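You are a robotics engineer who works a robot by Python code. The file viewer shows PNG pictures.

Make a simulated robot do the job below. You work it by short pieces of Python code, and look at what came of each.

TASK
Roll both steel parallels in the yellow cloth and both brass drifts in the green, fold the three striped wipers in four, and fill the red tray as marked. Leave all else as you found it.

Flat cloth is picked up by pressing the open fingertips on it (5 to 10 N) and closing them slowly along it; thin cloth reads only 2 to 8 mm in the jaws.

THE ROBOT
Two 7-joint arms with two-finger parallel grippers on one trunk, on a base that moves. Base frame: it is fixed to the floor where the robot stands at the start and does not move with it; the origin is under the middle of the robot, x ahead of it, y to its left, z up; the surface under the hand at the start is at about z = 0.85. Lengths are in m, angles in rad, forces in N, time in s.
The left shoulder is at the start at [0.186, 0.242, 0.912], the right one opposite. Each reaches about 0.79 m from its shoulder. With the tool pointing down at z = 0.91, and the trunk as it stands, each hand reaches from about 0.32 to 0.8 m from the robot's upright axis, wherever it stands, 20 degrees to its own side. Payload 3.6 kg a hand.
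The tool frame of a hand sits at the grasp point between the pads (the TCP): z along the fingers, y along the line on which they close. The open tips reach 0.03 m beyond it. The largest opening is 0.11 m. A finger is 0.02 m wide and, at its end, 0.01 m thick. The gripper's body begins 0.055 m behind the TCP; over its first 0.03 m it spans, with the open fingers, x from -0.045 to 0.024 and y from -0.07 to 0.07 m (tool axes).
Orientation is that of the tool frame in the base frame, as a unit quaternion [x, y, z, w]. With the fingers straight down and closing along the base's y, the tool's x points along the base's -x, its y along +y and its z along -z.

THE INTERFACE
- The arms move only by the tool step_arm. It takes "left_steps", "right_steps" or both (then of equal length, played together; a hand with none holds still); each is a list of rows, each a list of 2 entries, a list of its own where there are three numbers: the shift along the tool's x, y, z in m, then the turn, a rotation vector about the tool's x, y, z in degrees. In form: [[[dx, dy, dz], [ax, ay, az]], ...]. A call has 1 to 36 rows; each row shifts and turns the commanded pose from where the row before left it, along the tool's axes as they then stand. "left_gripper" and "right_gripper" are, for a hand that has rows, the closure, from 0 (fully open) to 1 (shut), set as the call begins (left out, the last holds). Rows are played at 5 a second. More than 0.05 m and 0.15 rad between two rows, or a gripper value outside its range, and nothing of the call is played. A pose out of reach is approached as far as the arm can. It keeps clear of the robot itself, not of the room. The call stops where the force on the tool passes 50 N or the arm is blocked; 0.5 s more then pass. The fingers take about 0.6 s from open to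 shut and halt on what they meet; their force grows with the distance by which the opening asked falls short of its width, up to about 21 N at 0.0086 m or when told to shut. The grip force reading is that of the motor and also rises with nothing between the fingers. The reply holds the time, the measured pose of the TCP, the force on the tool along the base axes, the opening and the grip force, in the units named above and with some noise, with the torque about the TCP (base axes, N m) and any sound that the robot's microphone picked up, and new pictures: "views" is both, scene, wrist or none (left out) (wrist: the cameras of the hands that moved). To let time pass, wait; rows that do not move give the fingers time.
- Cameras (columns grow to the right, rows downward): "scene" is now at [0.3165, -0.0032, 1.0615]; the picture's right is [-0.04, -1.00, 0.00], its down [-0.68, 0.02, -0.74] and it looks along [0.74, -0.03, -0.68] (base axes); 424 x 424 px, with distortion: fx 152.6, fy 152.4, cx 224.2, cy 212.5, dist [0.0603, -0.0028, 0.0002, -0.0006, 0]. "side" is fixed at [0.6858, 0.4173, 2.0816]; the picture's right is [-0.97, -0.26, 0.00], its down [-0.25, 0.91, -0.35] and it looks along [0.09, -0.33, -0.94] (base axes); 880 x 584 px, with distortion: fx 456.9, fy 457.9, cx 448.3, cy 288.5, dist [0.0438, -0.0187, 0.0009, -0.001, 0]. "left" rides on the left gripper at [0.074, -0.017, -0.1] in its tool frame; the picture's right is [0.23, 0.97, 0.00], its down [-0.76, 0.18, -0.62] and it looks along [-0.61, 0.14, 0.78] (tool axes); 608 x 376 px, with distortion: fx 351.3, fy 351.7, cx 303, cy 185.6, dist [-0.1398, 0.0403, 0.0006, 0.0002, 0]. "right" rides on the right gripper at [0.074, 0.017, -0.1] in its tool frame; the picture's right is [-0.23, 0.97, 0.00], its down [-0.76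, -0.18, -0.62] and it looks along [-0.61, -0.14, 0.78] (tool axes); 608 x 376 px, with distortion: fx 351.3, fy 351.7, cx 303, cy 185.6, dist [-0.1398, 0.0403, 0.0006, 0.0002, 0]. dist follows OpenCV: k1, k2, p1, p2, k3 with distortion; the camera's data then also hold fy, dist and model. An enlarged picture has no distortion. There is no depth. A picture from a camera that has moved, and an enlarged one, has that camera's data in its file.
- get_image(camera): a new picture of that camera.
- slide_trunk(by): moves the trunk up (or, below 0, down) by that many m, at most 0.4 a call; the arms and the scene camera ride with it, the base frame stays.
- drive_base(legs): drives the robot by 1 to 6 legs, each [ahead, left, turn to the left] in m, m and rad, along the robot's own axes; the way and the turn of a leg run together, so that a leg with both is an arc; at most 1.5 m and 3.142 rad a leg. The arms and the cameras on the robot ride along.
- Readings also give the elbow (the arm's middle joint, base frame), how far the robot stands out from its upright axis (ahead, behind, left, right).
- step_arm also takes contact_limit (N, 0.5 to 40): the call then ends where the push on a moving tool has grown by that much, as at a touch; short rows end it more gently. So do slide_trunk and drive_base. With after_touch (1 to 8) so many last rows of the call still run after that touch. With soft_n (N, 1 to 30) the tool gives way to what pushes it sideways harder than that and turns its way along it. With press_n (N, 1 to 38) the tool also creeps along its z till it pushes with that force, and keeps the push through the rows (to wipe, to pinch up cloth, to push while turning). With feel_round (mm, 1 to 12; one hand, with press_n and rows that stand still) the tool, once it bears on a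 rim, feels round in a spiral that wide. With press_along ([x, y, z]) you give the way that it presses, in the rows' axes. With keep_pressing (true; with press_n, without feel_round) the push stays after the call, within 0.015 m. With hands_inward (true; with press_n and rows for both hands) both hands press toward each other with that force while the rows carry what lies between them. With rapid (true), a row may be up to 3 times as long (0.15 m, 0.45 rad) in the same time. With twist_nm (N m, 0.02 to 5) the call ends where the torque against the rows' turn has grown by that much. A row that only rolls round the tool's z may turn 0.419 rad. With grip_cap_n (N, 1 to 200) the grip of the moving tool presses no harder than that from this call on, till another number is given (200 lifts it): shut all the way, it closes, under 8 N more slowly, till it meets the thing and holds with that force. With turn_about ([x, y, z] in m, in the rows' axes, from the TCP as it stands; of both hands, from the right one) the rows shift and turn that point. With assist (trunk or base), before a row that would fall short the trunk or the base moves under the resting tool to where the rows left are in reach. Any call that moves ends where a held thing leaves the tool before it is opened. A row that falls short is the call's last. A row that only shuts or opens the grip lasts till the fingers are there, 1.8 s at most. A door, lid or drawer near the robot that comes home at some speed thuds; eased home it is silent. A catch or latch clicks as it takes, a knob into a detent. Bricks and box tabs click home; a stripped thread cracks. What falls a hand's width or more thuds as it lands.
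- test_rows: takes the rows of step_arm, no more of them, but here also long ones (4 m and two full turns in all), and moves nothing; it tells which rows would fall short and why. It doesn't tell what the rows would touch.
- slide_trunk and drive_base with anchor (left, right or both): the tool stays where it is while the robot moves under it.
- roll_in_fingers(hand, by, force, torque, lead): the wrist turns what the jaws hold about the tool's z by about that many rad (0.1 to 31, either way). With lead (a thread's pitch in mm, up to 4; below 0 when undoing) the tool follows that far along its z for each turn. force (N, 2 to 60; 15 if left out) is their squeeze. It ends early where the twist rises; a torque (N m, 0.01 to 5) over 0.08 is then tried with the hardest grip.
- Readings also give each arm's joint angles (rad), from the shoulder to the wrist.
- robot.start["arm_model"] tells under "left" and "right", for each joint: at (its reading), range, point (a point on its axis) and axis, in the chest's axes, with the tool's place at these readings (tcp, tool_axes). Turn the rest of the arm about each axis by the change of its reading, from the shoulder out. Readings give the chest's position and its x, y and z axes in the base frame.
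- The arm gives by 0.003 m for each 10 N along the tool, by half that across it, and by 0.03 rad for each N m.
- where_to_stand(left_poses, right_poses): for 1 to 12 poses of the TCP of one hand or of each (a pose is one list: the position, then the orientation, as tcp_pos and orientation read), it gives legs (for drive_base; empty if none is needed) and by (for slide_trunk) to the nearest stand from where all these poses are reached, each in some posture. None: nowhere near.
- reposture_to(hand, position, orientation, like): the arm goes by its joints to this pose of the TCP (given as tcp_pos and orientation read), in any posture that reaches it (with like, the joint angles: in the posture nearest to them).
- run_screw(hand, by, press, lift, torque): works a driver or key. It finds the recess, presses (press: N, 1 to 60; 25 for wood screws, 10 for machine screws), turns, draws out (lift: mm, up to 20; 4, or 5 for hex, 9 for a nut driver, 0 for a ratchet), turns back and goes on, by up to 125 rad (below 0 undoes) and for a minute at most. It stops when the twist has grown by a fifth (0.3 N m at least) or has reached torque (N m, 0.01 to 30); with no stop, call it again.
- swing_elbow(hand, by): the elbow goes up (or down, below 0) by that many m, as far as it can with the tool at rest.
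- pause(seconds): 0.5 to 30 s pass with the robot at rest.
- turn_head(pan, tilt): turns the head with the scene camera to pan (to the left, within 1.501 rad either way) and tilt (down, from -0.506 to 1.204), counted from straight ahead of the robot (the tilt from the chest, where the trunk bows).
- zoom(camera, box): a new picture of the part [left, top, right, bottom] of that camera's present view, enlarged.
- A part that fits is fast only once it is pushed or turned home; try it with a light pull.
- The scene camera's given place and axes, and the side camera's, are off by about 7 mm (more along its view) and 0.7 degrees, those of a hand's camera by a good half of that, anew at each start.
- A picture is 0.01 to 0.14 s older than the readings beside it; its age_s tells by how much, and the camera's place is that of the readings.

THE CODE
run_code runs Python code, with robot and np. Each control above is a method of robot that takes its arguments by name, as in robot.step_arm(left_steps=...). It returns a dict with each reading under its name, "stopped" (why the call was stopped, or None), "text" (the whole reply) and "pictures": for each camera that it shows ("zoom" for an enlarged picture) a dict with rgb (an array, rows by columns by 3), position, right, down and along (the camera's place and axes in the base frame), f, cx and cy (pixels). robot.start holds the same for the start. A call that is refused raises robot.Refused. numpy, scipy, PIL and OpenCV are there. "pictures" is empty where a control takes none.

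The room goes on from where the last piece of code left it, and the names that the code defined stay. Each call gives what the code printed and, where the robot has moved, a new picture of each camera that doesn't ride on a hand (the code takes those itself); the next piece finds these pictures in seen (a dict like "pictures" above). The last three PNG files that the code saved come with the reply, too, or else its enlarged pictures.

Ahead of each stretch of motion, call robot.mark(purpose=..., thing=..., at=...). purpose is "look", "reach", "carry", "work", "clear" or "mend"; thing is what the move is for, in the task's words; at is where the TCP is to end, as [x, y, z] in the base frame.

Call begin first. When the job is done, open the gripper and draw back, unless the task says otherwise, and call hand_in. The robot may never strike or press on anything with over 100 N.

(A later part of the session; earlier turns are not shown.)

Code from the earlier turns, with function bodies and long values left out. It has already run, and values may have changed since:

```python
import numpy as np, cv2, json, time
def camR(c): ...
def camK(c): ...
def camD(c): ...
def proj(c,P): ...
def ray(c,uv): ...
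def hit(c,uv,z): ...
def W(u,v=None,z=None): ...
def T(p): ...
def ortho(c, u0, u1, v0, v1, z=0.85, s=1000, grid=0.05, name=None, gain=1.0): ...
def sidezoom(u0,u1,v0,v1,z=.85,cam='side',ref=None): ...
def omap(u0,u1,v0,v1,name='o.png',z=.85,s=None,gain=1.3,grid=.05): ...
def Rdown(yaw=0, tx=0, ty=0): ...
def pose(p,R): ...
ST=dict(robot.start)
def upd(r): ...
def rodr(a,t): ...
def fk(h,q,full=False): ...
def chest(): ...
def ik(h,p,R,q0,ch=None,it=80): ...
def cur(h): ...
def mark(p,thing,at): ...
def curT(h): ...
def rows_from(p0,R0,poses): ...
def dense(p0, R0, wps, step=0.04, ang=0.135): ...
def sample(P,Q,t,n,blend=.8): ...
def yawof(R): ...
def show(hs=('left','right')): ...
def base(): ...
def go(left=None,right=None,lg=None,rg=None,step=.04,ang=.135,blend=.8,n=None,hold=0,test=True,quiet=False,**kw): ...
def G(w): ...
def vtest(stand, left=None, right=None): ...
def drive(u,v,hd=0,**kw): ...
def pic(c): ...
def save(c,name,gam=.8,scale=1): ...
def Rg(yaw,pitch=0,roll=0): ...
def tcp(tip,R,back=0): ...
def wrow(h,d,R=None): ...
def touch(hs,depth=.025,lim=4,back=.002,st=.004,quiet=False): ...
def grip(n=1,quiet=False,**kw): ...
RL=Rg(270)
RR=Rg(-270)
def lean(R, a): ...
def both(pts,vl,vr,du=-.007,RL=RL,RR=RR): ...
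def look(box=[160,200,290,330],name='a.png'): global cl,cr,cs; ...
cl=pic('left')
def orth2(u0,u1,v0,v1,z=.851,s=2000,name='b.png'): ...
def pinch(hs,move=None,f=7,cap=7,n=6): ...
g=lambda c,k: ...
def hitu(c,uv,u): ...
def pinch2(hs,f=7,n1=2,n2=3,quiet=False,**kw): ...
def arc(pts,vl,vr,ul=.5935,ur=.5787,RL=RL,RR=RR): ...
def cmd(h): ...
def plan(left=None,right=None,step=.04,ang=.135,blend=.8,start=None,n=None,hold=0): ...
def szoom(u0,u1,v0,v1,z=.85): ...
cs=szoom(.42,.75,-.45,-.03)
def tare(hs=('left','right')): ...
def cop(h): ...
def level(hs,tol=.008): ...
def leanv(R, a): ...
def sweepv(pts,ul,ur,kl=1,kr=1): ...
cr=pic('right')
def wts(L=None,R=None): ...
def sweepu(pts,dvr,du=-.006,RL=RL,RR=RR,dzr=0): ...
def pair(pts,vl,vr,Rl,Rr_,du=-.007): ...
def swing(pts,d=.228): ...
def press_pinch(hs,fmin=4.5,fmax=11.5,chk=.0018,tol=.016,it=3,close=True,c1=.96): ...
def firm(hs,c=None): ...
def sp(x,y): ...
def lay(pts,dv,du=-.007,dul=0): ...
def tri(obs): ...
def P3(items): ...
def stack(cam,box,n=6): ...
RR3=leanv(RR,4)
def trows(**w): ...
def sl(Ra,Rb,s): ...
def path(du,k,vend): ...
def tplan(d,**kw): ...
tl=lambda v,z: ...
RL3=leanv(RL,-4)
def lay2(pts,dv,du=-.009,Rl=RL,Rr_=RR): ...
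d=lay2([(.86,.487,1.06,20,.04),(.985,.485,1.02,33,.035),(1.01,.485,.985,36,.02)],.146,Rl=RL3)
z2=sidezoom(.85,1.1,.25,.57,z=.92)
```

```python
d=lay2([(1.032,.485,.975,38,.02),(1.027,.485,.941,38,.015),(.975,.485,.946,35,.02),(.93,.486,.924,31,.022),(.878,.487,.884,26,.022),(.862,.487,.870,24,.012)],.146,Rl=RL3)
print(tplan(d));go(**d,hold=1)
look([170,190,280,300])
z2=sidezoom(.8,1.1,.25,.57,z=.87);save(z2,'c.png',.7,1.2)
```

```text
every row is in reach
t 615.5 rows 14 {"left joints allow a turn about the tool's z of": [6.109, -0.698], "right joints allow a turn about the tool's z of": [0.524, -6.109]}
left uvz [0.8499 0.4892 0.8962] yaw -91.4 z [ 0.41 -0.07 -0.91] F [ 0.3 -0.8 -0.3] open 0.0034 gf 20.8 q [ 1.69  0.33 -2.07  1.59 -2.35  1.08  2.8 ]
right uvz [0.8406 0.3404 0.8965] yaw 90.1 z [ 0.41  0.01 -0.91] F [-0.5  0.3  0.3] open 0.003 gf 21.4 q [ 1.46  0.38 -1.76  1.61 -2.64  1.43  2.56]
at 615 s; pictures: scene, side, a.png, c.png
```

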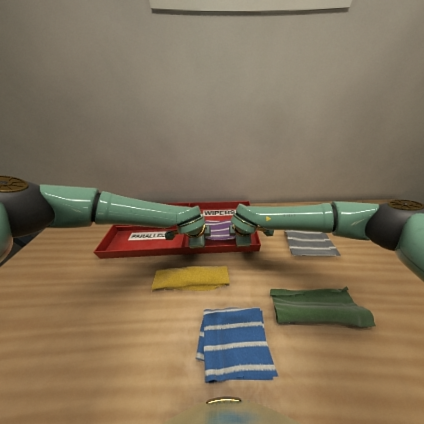

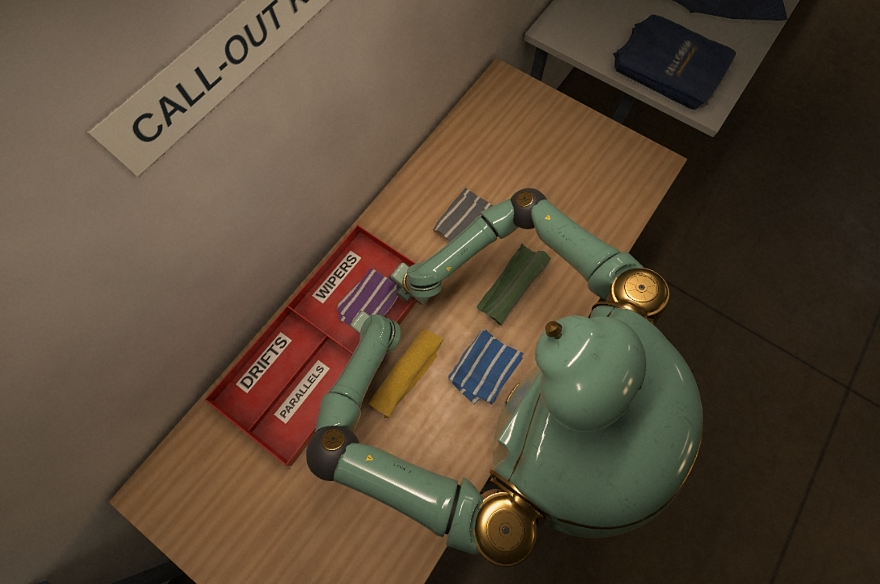

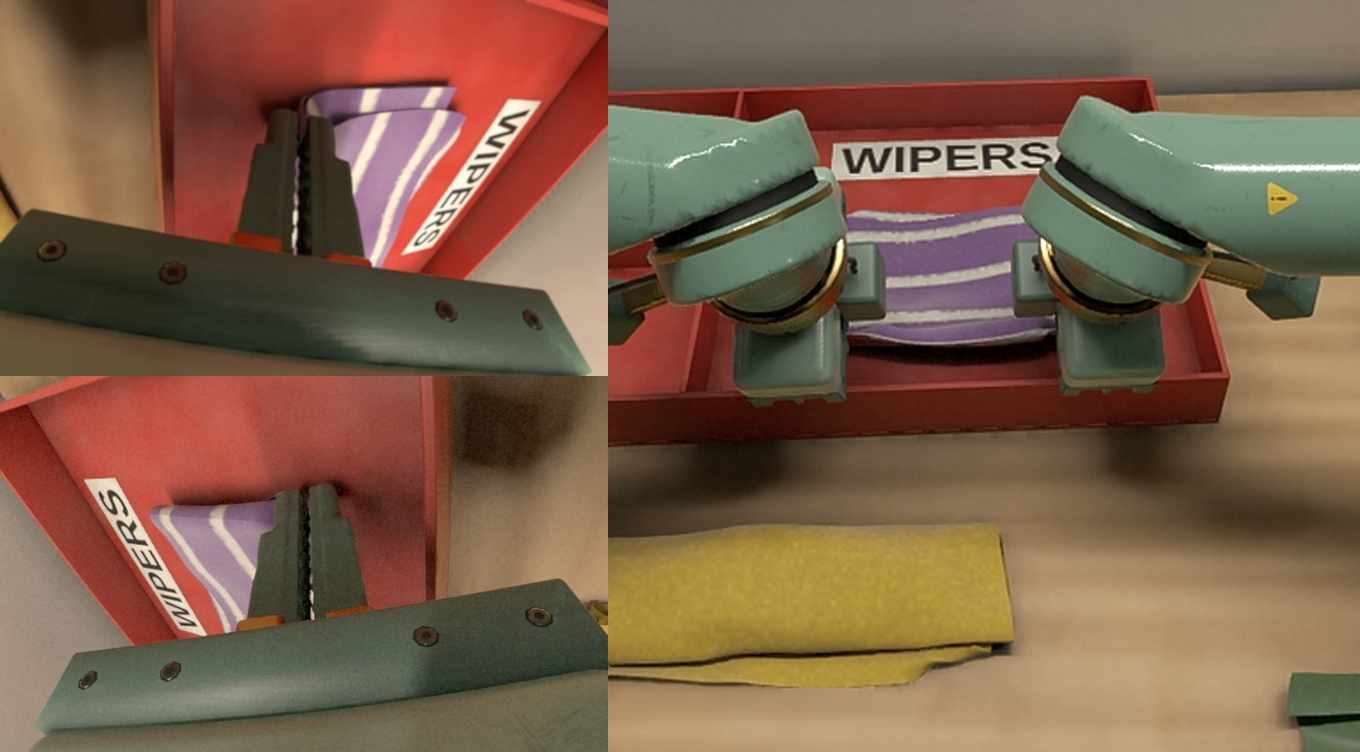

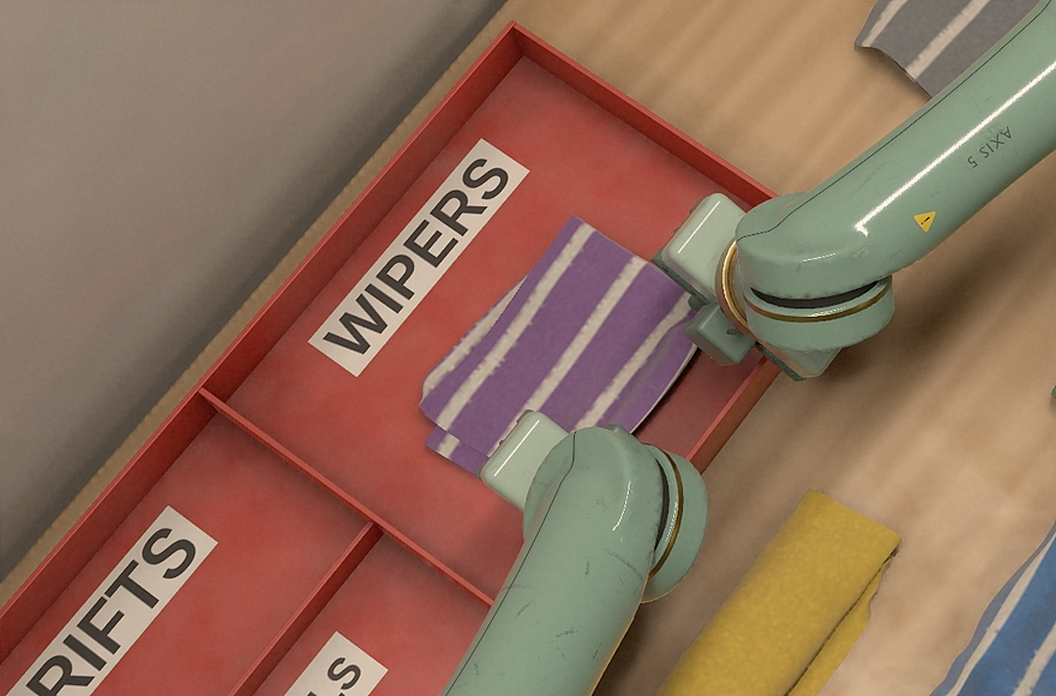

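```python
mark('clear','purple striped wiper',[.80,.49,.97])
pL,R1=curT('left');pR,R2=curT('right')
grip(1,left=G(.014),right=G(.014),quiet=True)
go(left=[(pL-T(R1[:,2])*.035+[-.006,0,0],R1,.018),([.79,.49,.975],lean(RL,12),.03)],right=[(pR-T(R2[:,2])*.035+[-.006,0,0],R2,.018),([.781,.325,.975],lean(RR,12),.03)])
z2=sidezoom(.8,1.1,.25,.57,z=.87);save(z2,'c.png',.7,1.2)
z3=stack('scene',[175,290,300,400],3);save(z3,'d.png',.7,2.2)
ortho(z3,.44,.66,.26,.52,z=.856,s=3500,grid=.01,name='o.png');
```

```text
t 622.2 rows 5 {"left joints allow a turn about the tool's z of": [5.76, -0.873], "right joints allow a turn about the tool's z of": [0.873, -5.76]}
left uvz [0.7897 0.49   0.9743] yaw -90.2 z [ 0.21 -0.   -0.98] F [ 0.4  0.3 -0.9] open 0.0144 gf 0.0 q [ 1.88  0.37 -2.01  1.78 -2.07  1.35  2.63]
right uvz [0.7809 0.3256 0.975 ] yaw 90.0 z [ 0.21  0.   -0.98] F [-0.7 -0.6  0.4] open 0.014 gf 0.1 q [ 1.62  0.48 -1.69  1.83 -2.38  1.68  2.44]
at 622 s; pictures: scene, side, c.png, d.png, o.png
```

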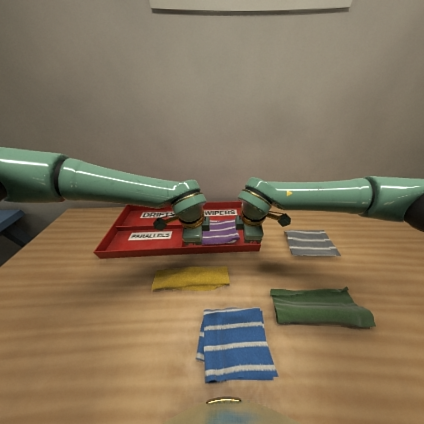

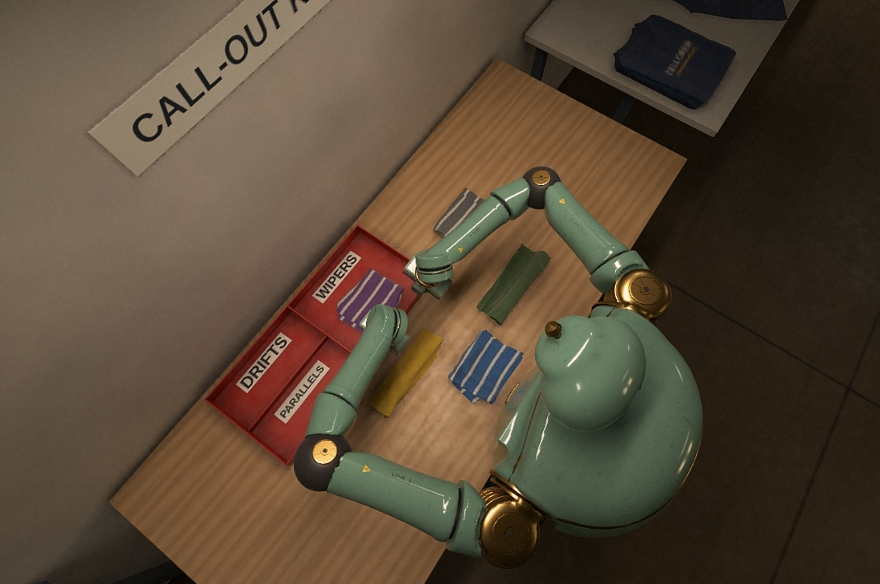

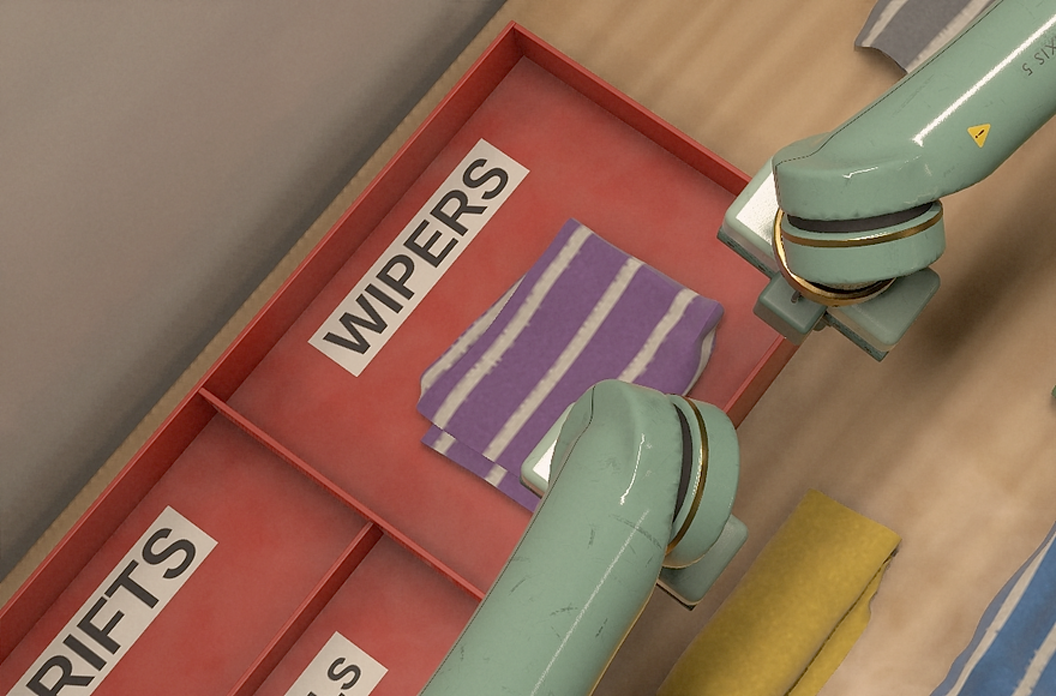

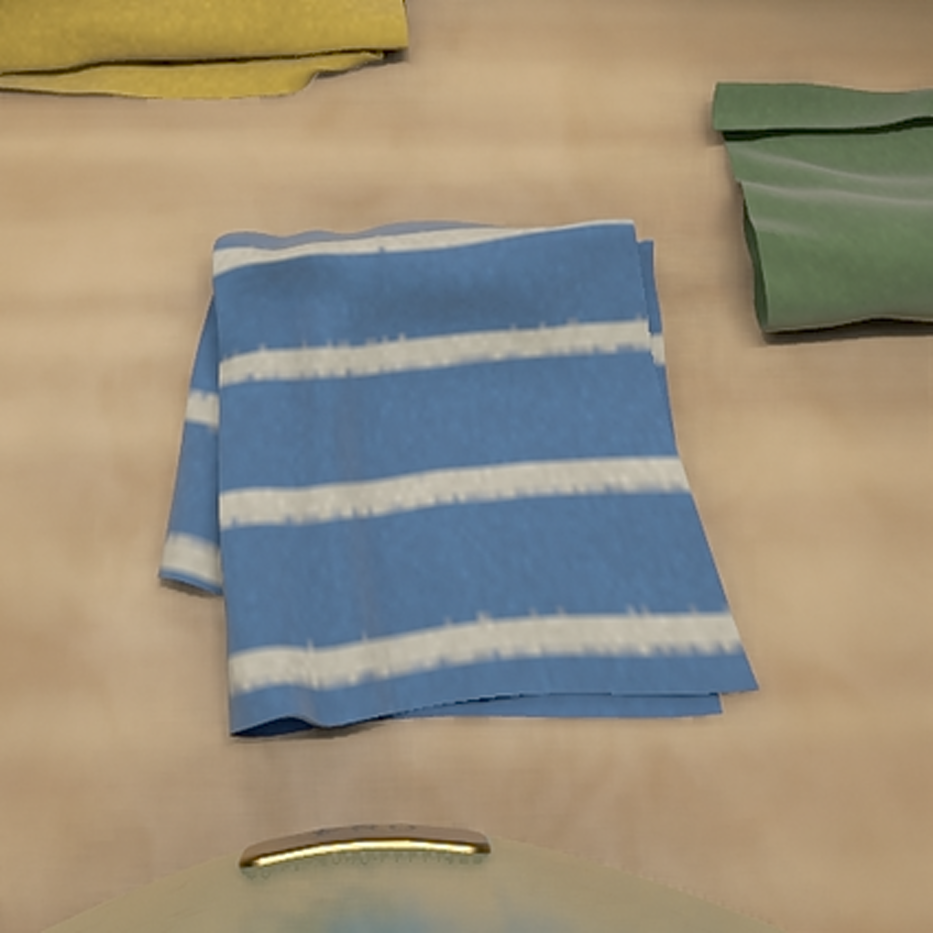

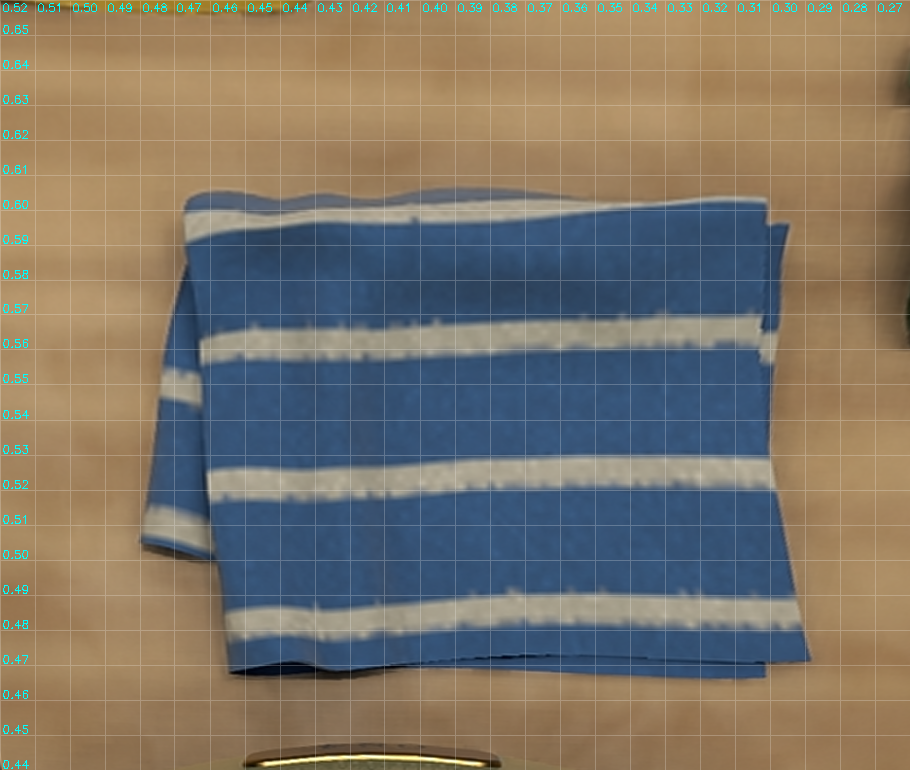

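```python
RR6=leanv(RR,6)
mark('reach','blue striped wiper',[.596,.457,.882])
d=dict(left=[([.66,.47,.965],RL),([.597,.458,.925],RL,.03)],right=[([.651,.31,.965],RR6),(tcp([.588,.304,.895],RR6),RR6,.03)])
print(tplan(d));go(**d,lg=G(.038),rg=G(.038))
tare();look([170,240,310,380])
ortho(cl,.50,.66,.38,.52,z=.856,s=4500,grid=.01,name='o.png',gain=1.0);
ortho(cr,.50,.66,.24,.38,z=.856,s=4500,grid=.01,name='p.png',gain=1.4);
```

```text
every row is in reach
t 623.9 rows 6 {"left joints allow a turn about the tool's z of": [6.283, -0.349], "right joints allow a turn about the tool's z of": [0.524, -6.283]}
left uvz [0.5971 0.457  0.9261] yaw -89.7 z [-0.  0. -1.] F [ 0.7 -0.4 -0.5] open 0.0384 gf 0.1 q [ 1.6   0.32 -1.87  2.2  -2.32  1.62  3.01]
right uvz [0.5873 0.3002 0.9248] yaw 89.9 z [ 0.   0.1 -1. ] F [-0.8 -0.4  0.4] open 0.038 gf 0.2 q [ 1.42  0.7  -1.76  2.41 -2.5   1.67  2.82]
at 624 s; pictures: scene, side, a.png, o.png, p.png
```

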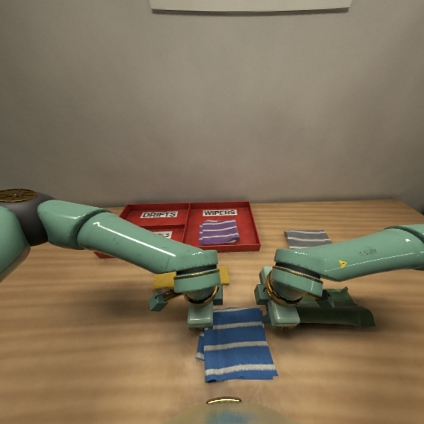

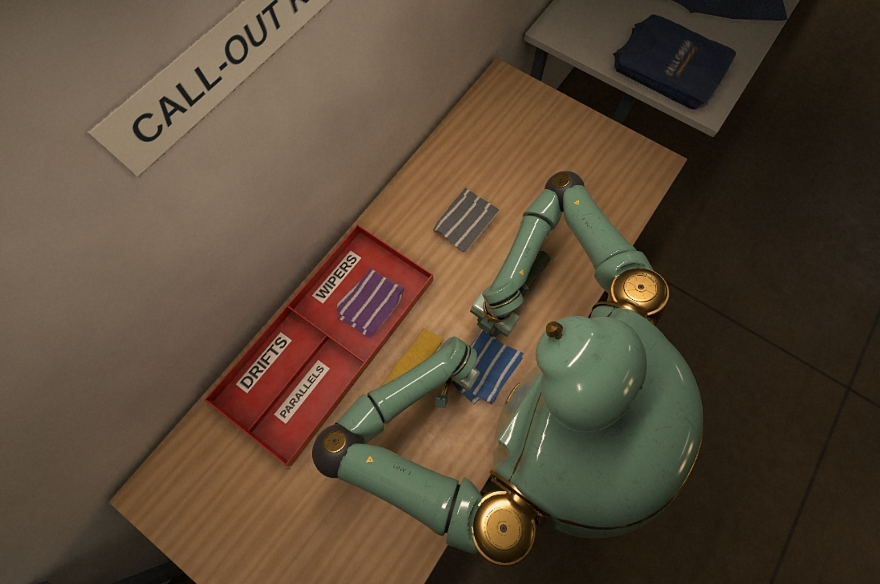

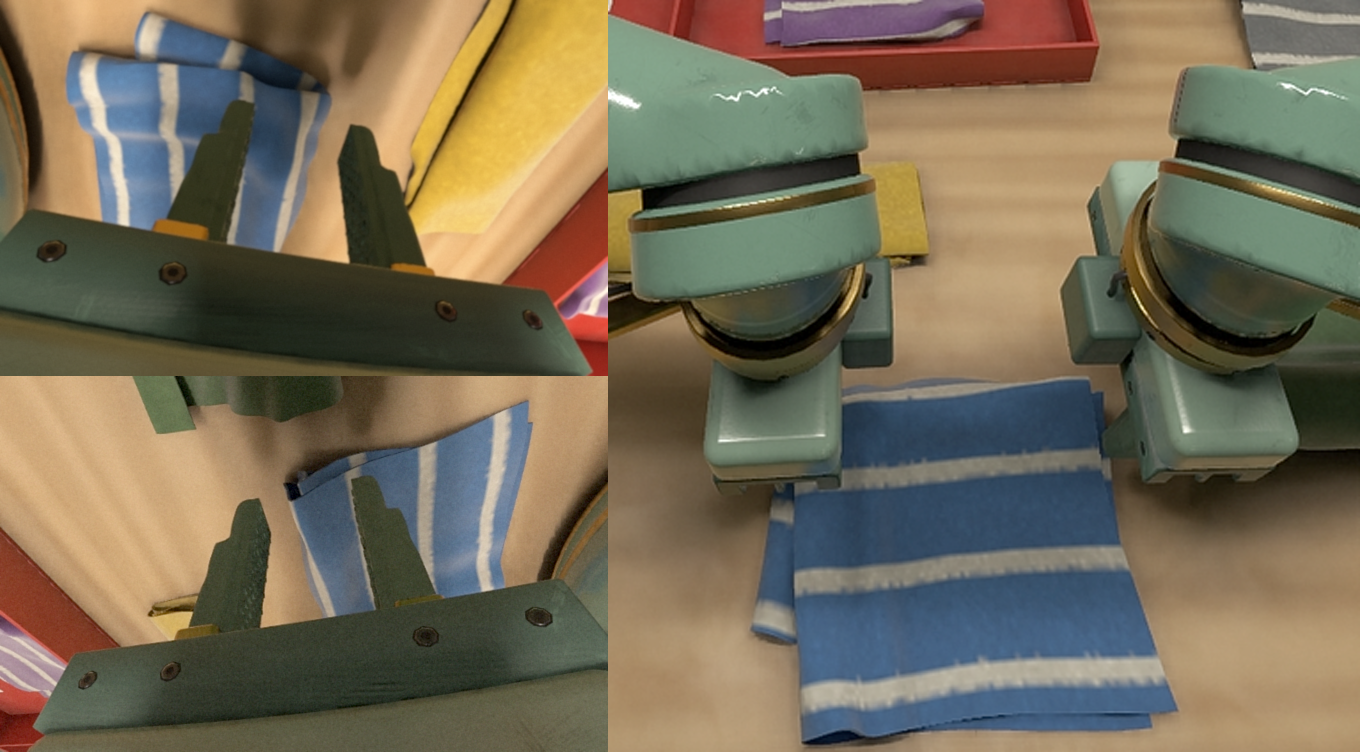

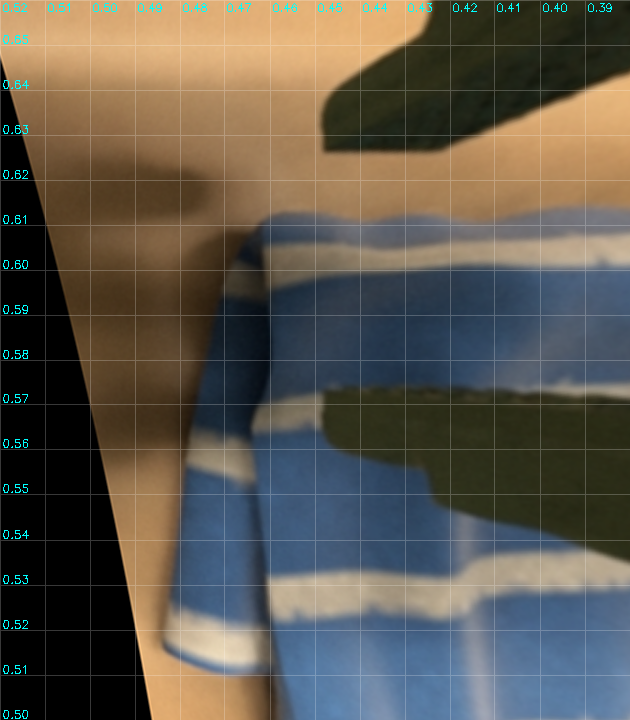

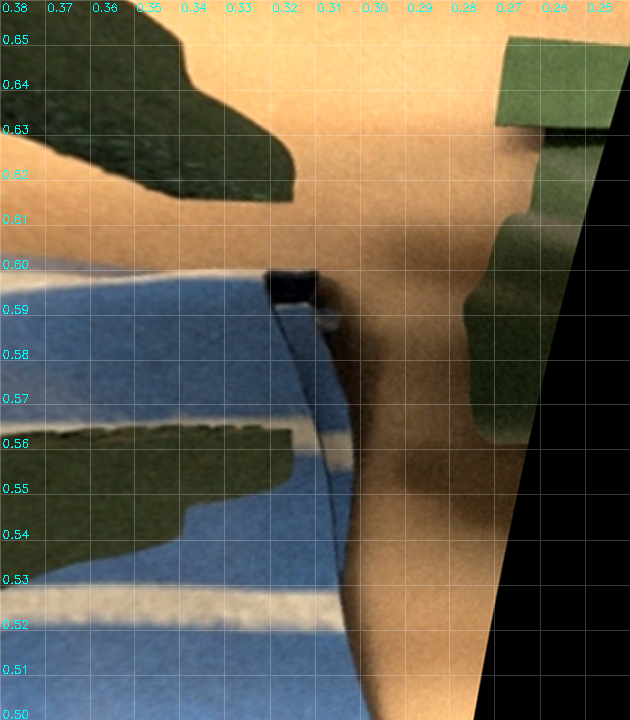

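```python
z1=stack('right',[250,50,400,150],4);save(z1,'b.png',.5,2)
z2=stack('left',[220,30,380,140],3);save(z2,'c.png',.6,2)
z3=stack('scene',[245,298,275,328],4);save(z3,'d.png',.6,2)
```

```text
at 624 s; pictures: b.png, c.png, d.png
```

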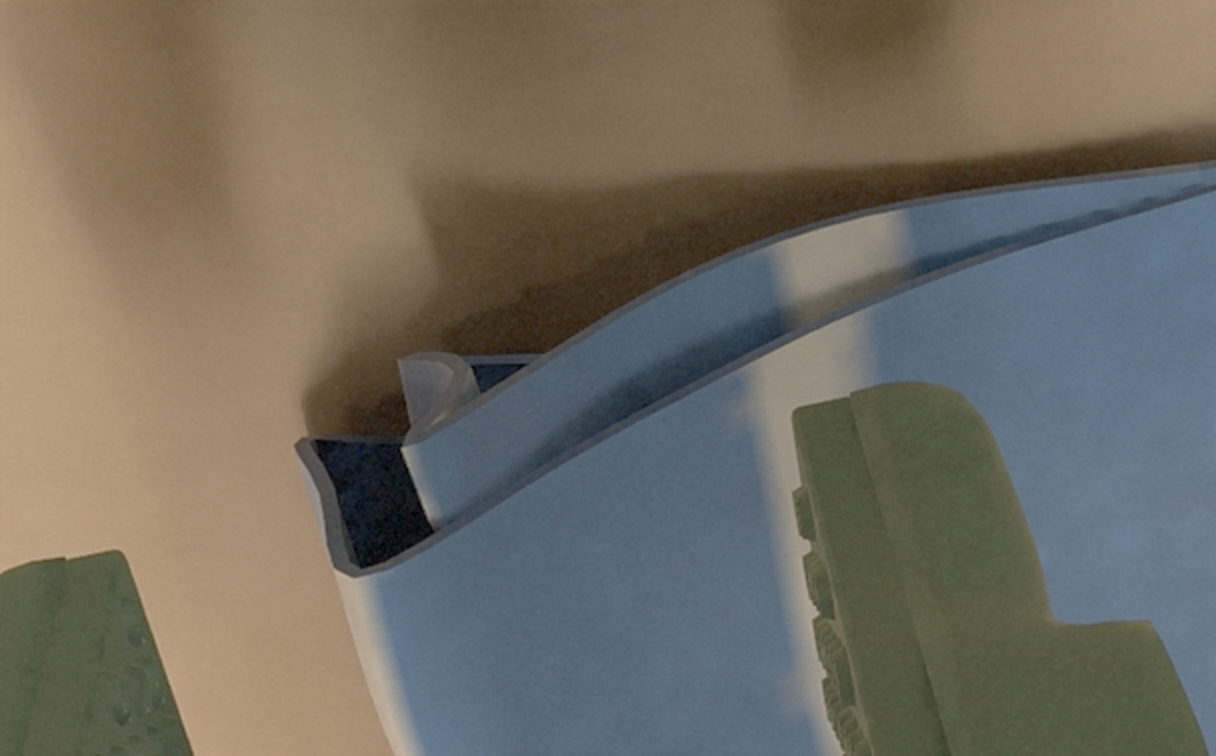

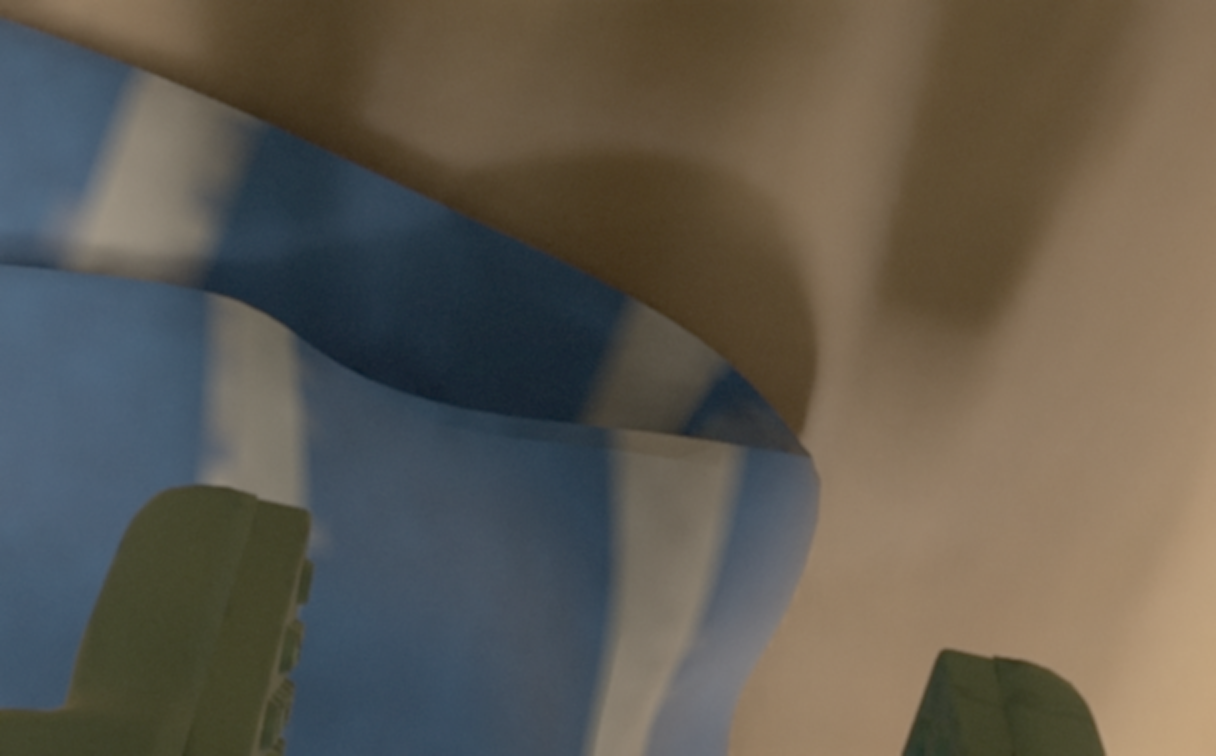

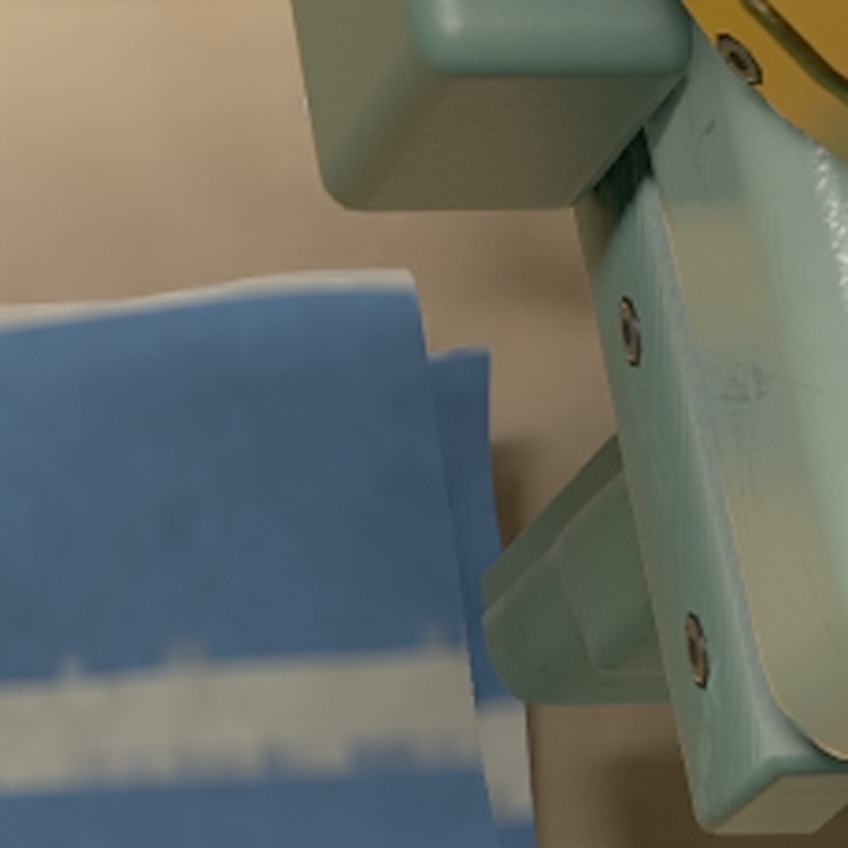

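```python
print('outer top',P3([(z1,[356,574],2),(z3,[415,285],2)]))
print('inner top',P3([(z1,[404,446],2),(z3,[488,350],2)]))
print('outer at stripe',P3([(z1,[800,338],2),(z3,[470,690],2)]))
print('inner at stripe',P3([(z1,[840,222],2),(z3,[527,755],2)]))
print('outer bottom',T(hit(z1,np.array([[300,442]])/2,.853)).round(4))
print('left apex',P3([(z2,[812,457],2),(z3b:=None or cs,sp(842,388))])if False else T(hit(z2,np.array([[812,457]])/2,.868)).round(4))
print('left top fold at near finger',T(hit(z2,np.array([[210,293],[400,392]])/2,.860)).round(4))
print('left bottom fold',T(hit(z2,np.array([[250,117],[630,297]])/2,.856)).round(4))
```

```text
outer top (array([0.5948, 0.3057, 0.8806]), array([6. , 4.5]))
inner top (array([0.5897, 0.2989, 0.8778]), array([4.4, 3.3]))
outer at stripe (array([0.564 , 0.3043, 0.8659]), array([3.6, 2.9]))
inner at stripe (array([0.5598, 0.2991, 0.8614]), array([0.8, 0.6]))
outer bottom [[0.6    0.3114 0.853 ]]
left apex [[0.6091 0.4666 0.868 ]]
left top fold at near finger [[0.564  0.4653 0.86  ]
 [0.5789 0.4611 0.86  ]]
left bottom fold [[0.5648 0.4771 0.856 ]
 [0.5944 0.4708 0.856 ]]
at 624 s; pictures: none, as the robot has not moved
```

```python
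go(left=[([.600,.456,.90],RL,.02),([.600,.456,.8835],RL,.01)],right=[(tcp([.590,.310,.872],RR3),RR3,.02),(tcp([.590,.310,.854],RR3),RR3,.01)])
for h in('left','right'):print(h,np.round(cop(h),4))
z1=stack('right',[210,50,400,180],3);save(z1,'b.png',.5,2)
z2=stack('left',[200,50,400,180],3);save(z2,'c.png',.6,2)
```

```text
t 625.1 rows 4 {"left joints allow a turn about the tool's z of": [6.283, -0.349], "right joints allow a turn about the tool's z of": [0.524, -6.283]}
left uvz [0.599  0.4562 0.8828] yaw -90.1 z [ 0. -0. -1.] F [0.9 0.2 1.7] open 0.0383 gf 0.1 q [ 1.51  0.31 -1.94  2.13 -2.41  1.56  3.01]
right uvz [0.5901 0.3085 0.8851] yaw 89.9 z [-0.    0.08 -1.  ] F [-0.  -0.8  3.5] open 0.0379 gf 0.1 q [ 1.34  0.64 -1.81  2.31 -2.58  1.64  2.82]
left [ 2.1995  0.0033 -0.0253]
right [ 3.1186  0.0289 -0.0036]
at 625 s; pictures: scene, side, b.png, c.png
```

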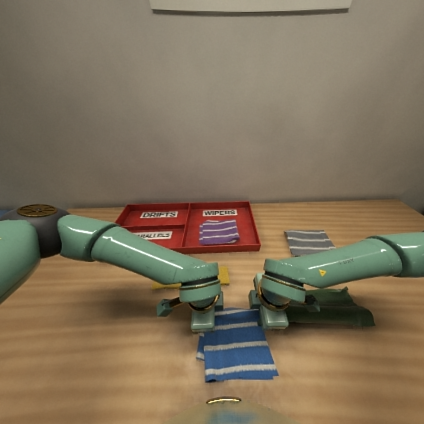

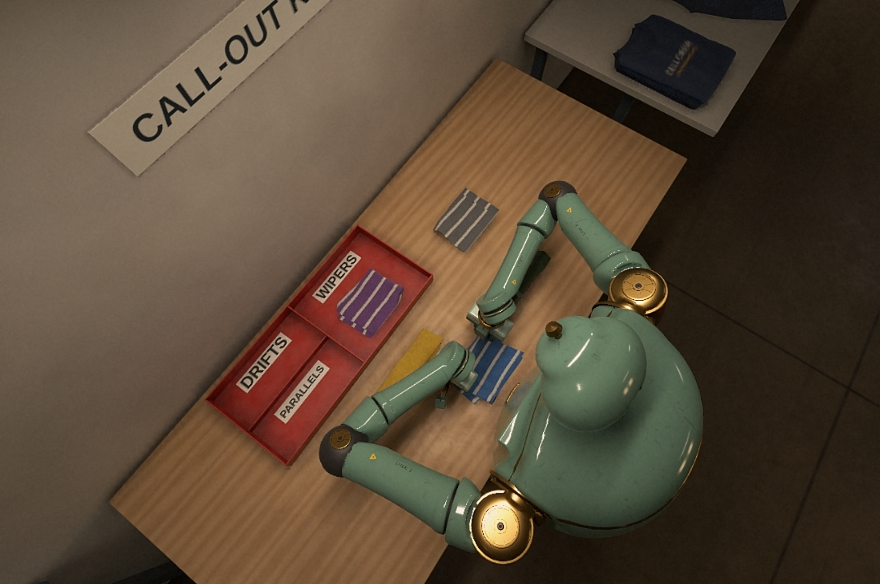

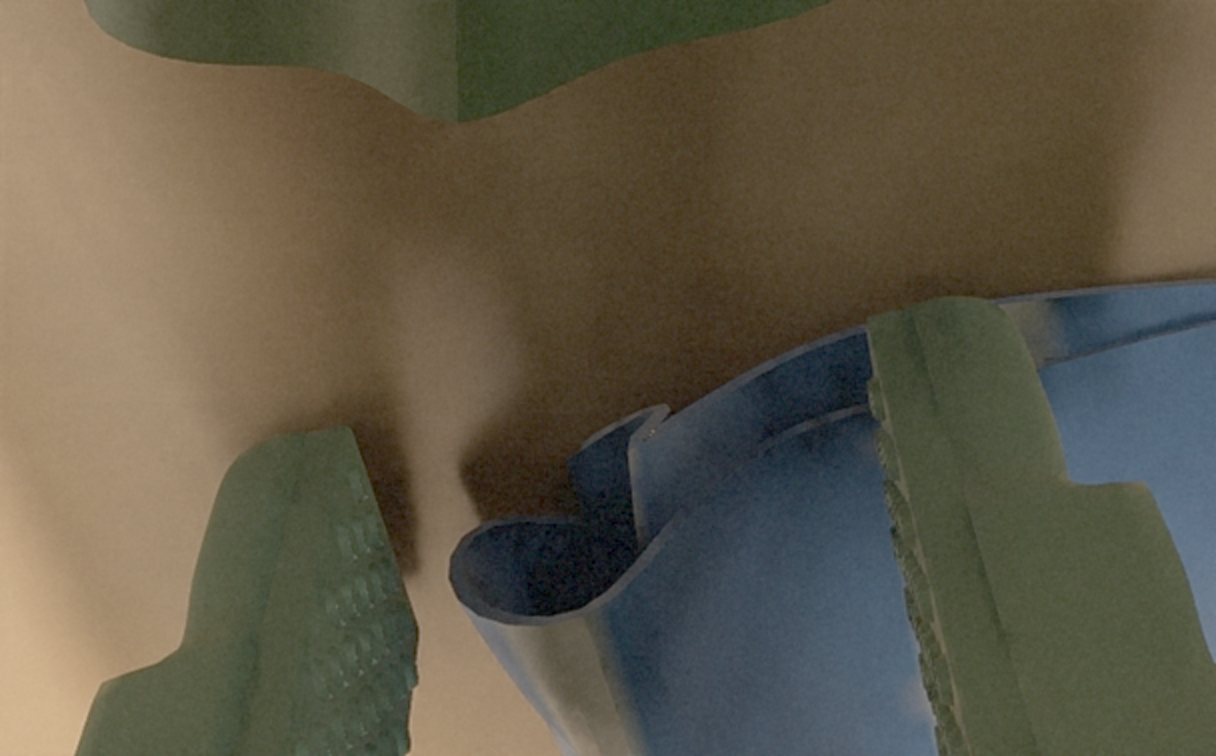

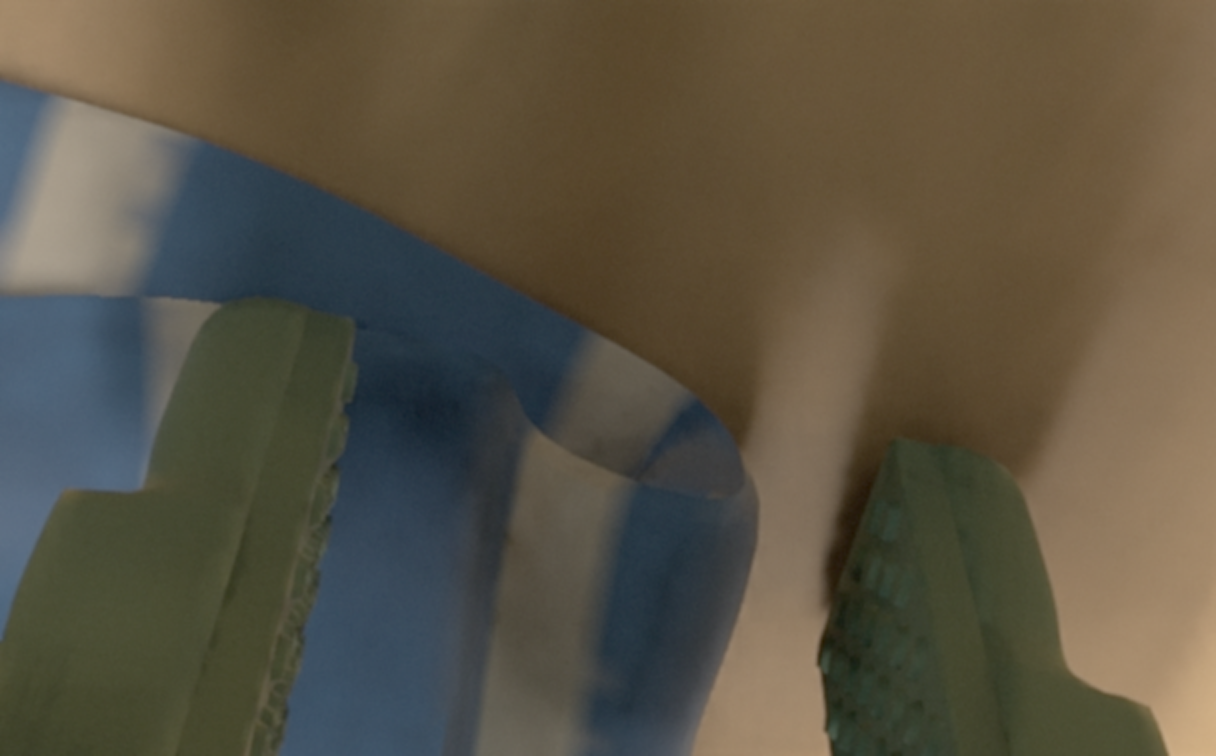

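```python
grip(1,left=1,right=1);print(ST['t'])
z1=stack('right',[210,50,400,180],3);save(z1,'b.png',.5,2)
z2=stack('left',[200,50,400,180],3);save(z2,'c.png',.6,2)
z3=stack('scene',[175,290,300,400],2);save(z3,'d.png',.7,2)
```

```text
left uvz [0.5994 0.455  0.8851] yaw -90.2 z [ 0. -0. -1.] F [ 0.7 -2.1  6.2] open 0.006 gf 20.6 q [ 1.51  0.31 -1.94  2.13 -2.41  1.56  3.01]
right uvz [0.5906 0.3087 0.8849] yaw 89.9 z [-0.    0.08 -1.  ] F [-0.3 -0.   5.7] open 0.0037 gf 21.2 q [ 1.34  0.64 -1.81  2.31 -2.58  1.63  2.82]
625.6
at 626 s; pictures: scene, side, b.png, c.png, d.png
```

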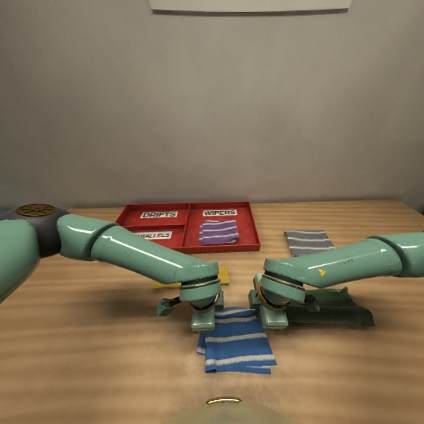

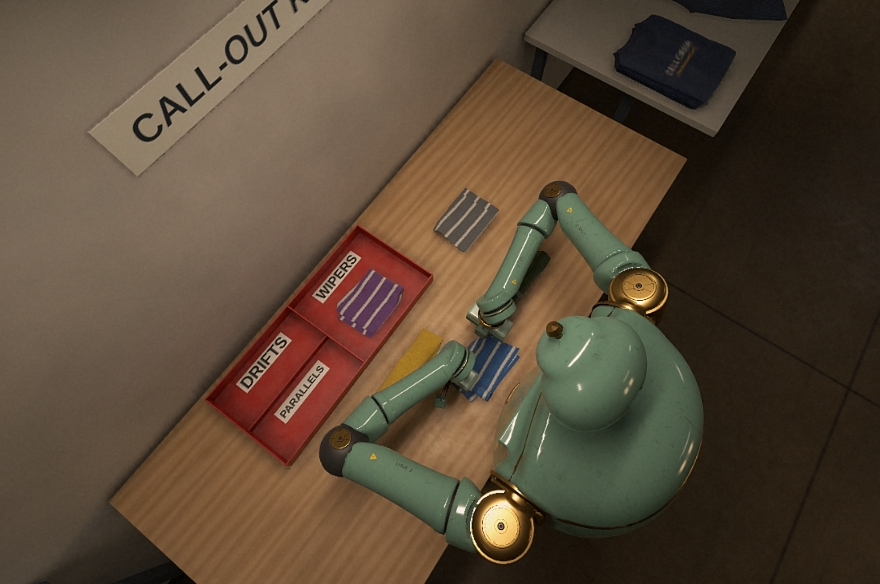

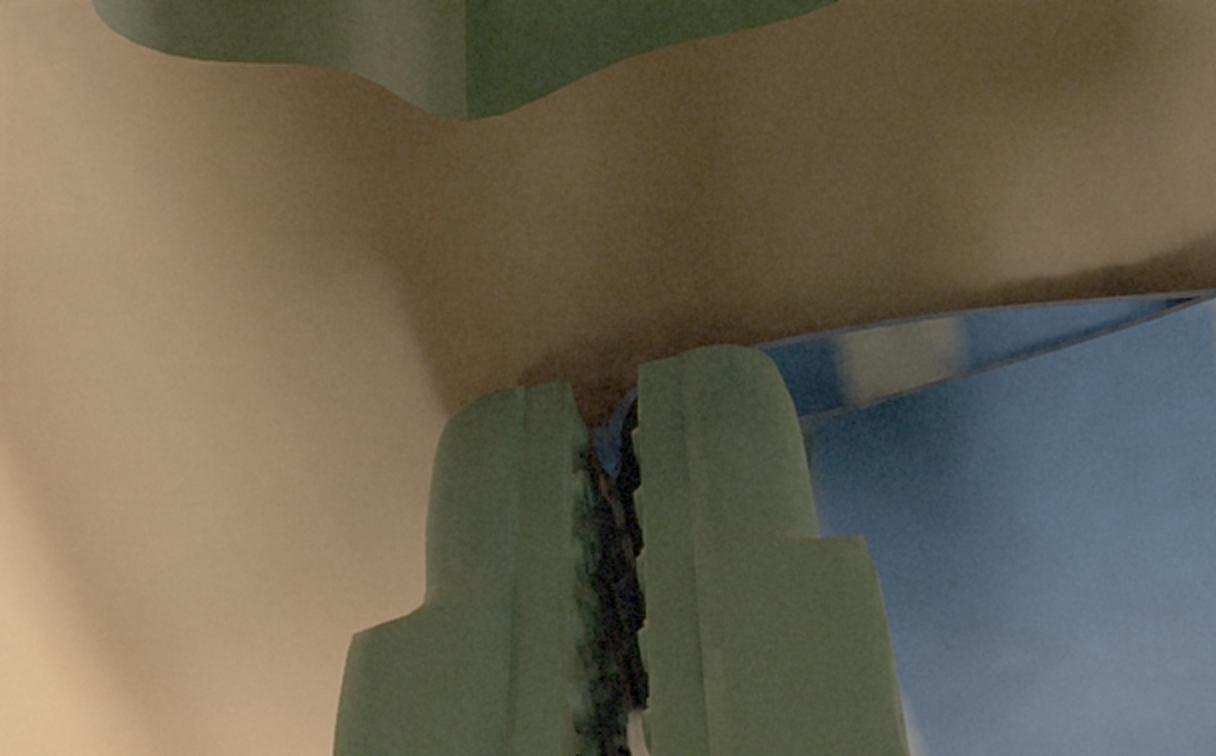

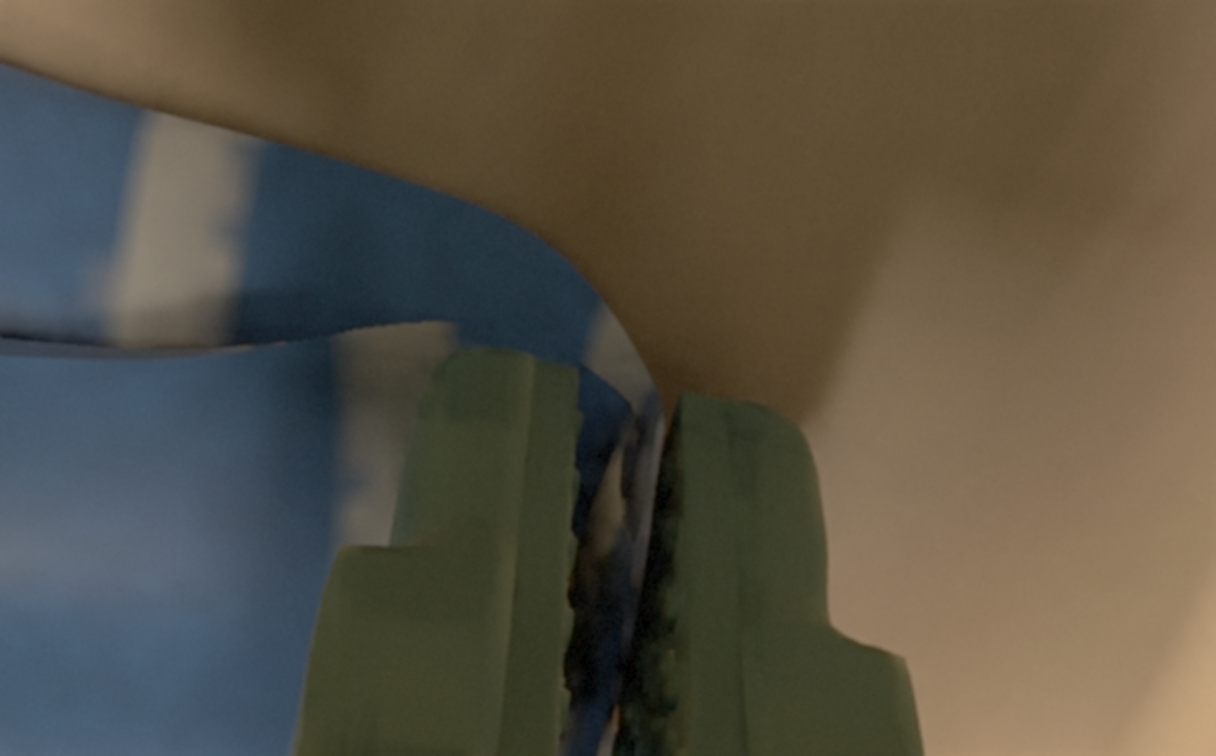

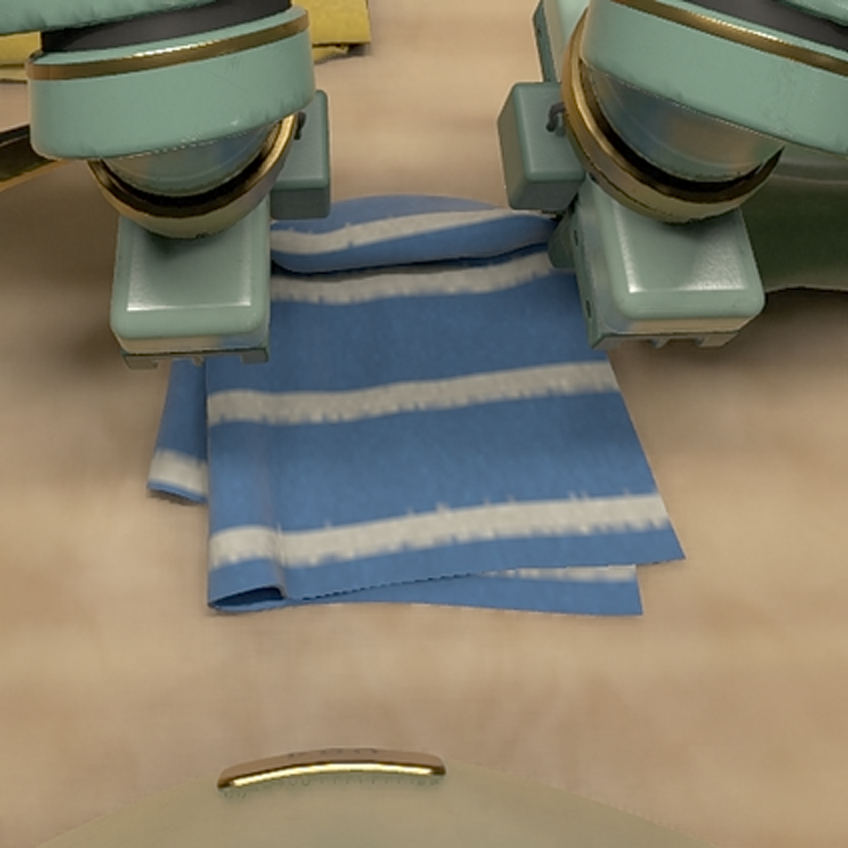

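```python
mark('carry','blue striped wiper',[.865,.485,.90])
RRb=RR3
go(**lay2([(.597,.455,.875,0,.015),(.59,.457,.95,0,.03),(.62,.462,1.04,4,.035),(.70,.47,1.07,12,.04)],.144,Rl=RL,Rr_=RRb),hold=1)
look([170,190,290,310])
```

```text
t 628.1 rows 10 {"left joints allow a turn about the tool's z of": [5.76, -0.873], "right joints allow a turn about the tool's z of": [0.873, -5.76]}
left uvz [0.6942 0.4711 1.0995] yaw -90.0 z [ 0.21  0.01 -0.98] F [ 0.3 -0.2 -0.7] open 0.0037 gf 21.3 q [ 1.94  0.43 -1.61  2.09 -2.14  1.87  2.64]
right uvz [0.6847 0.3253 1.0995] yaw 91.2 z [ 0.2   0.06 -0.98] F [-0.7 -0.4  0.4] open 0.0037 gf 21.5 q [ 1.83  0.58 -1.49  2.21 -2.21  1.92  2.56]
at 628 s; pictures: scene, side, a.png
```

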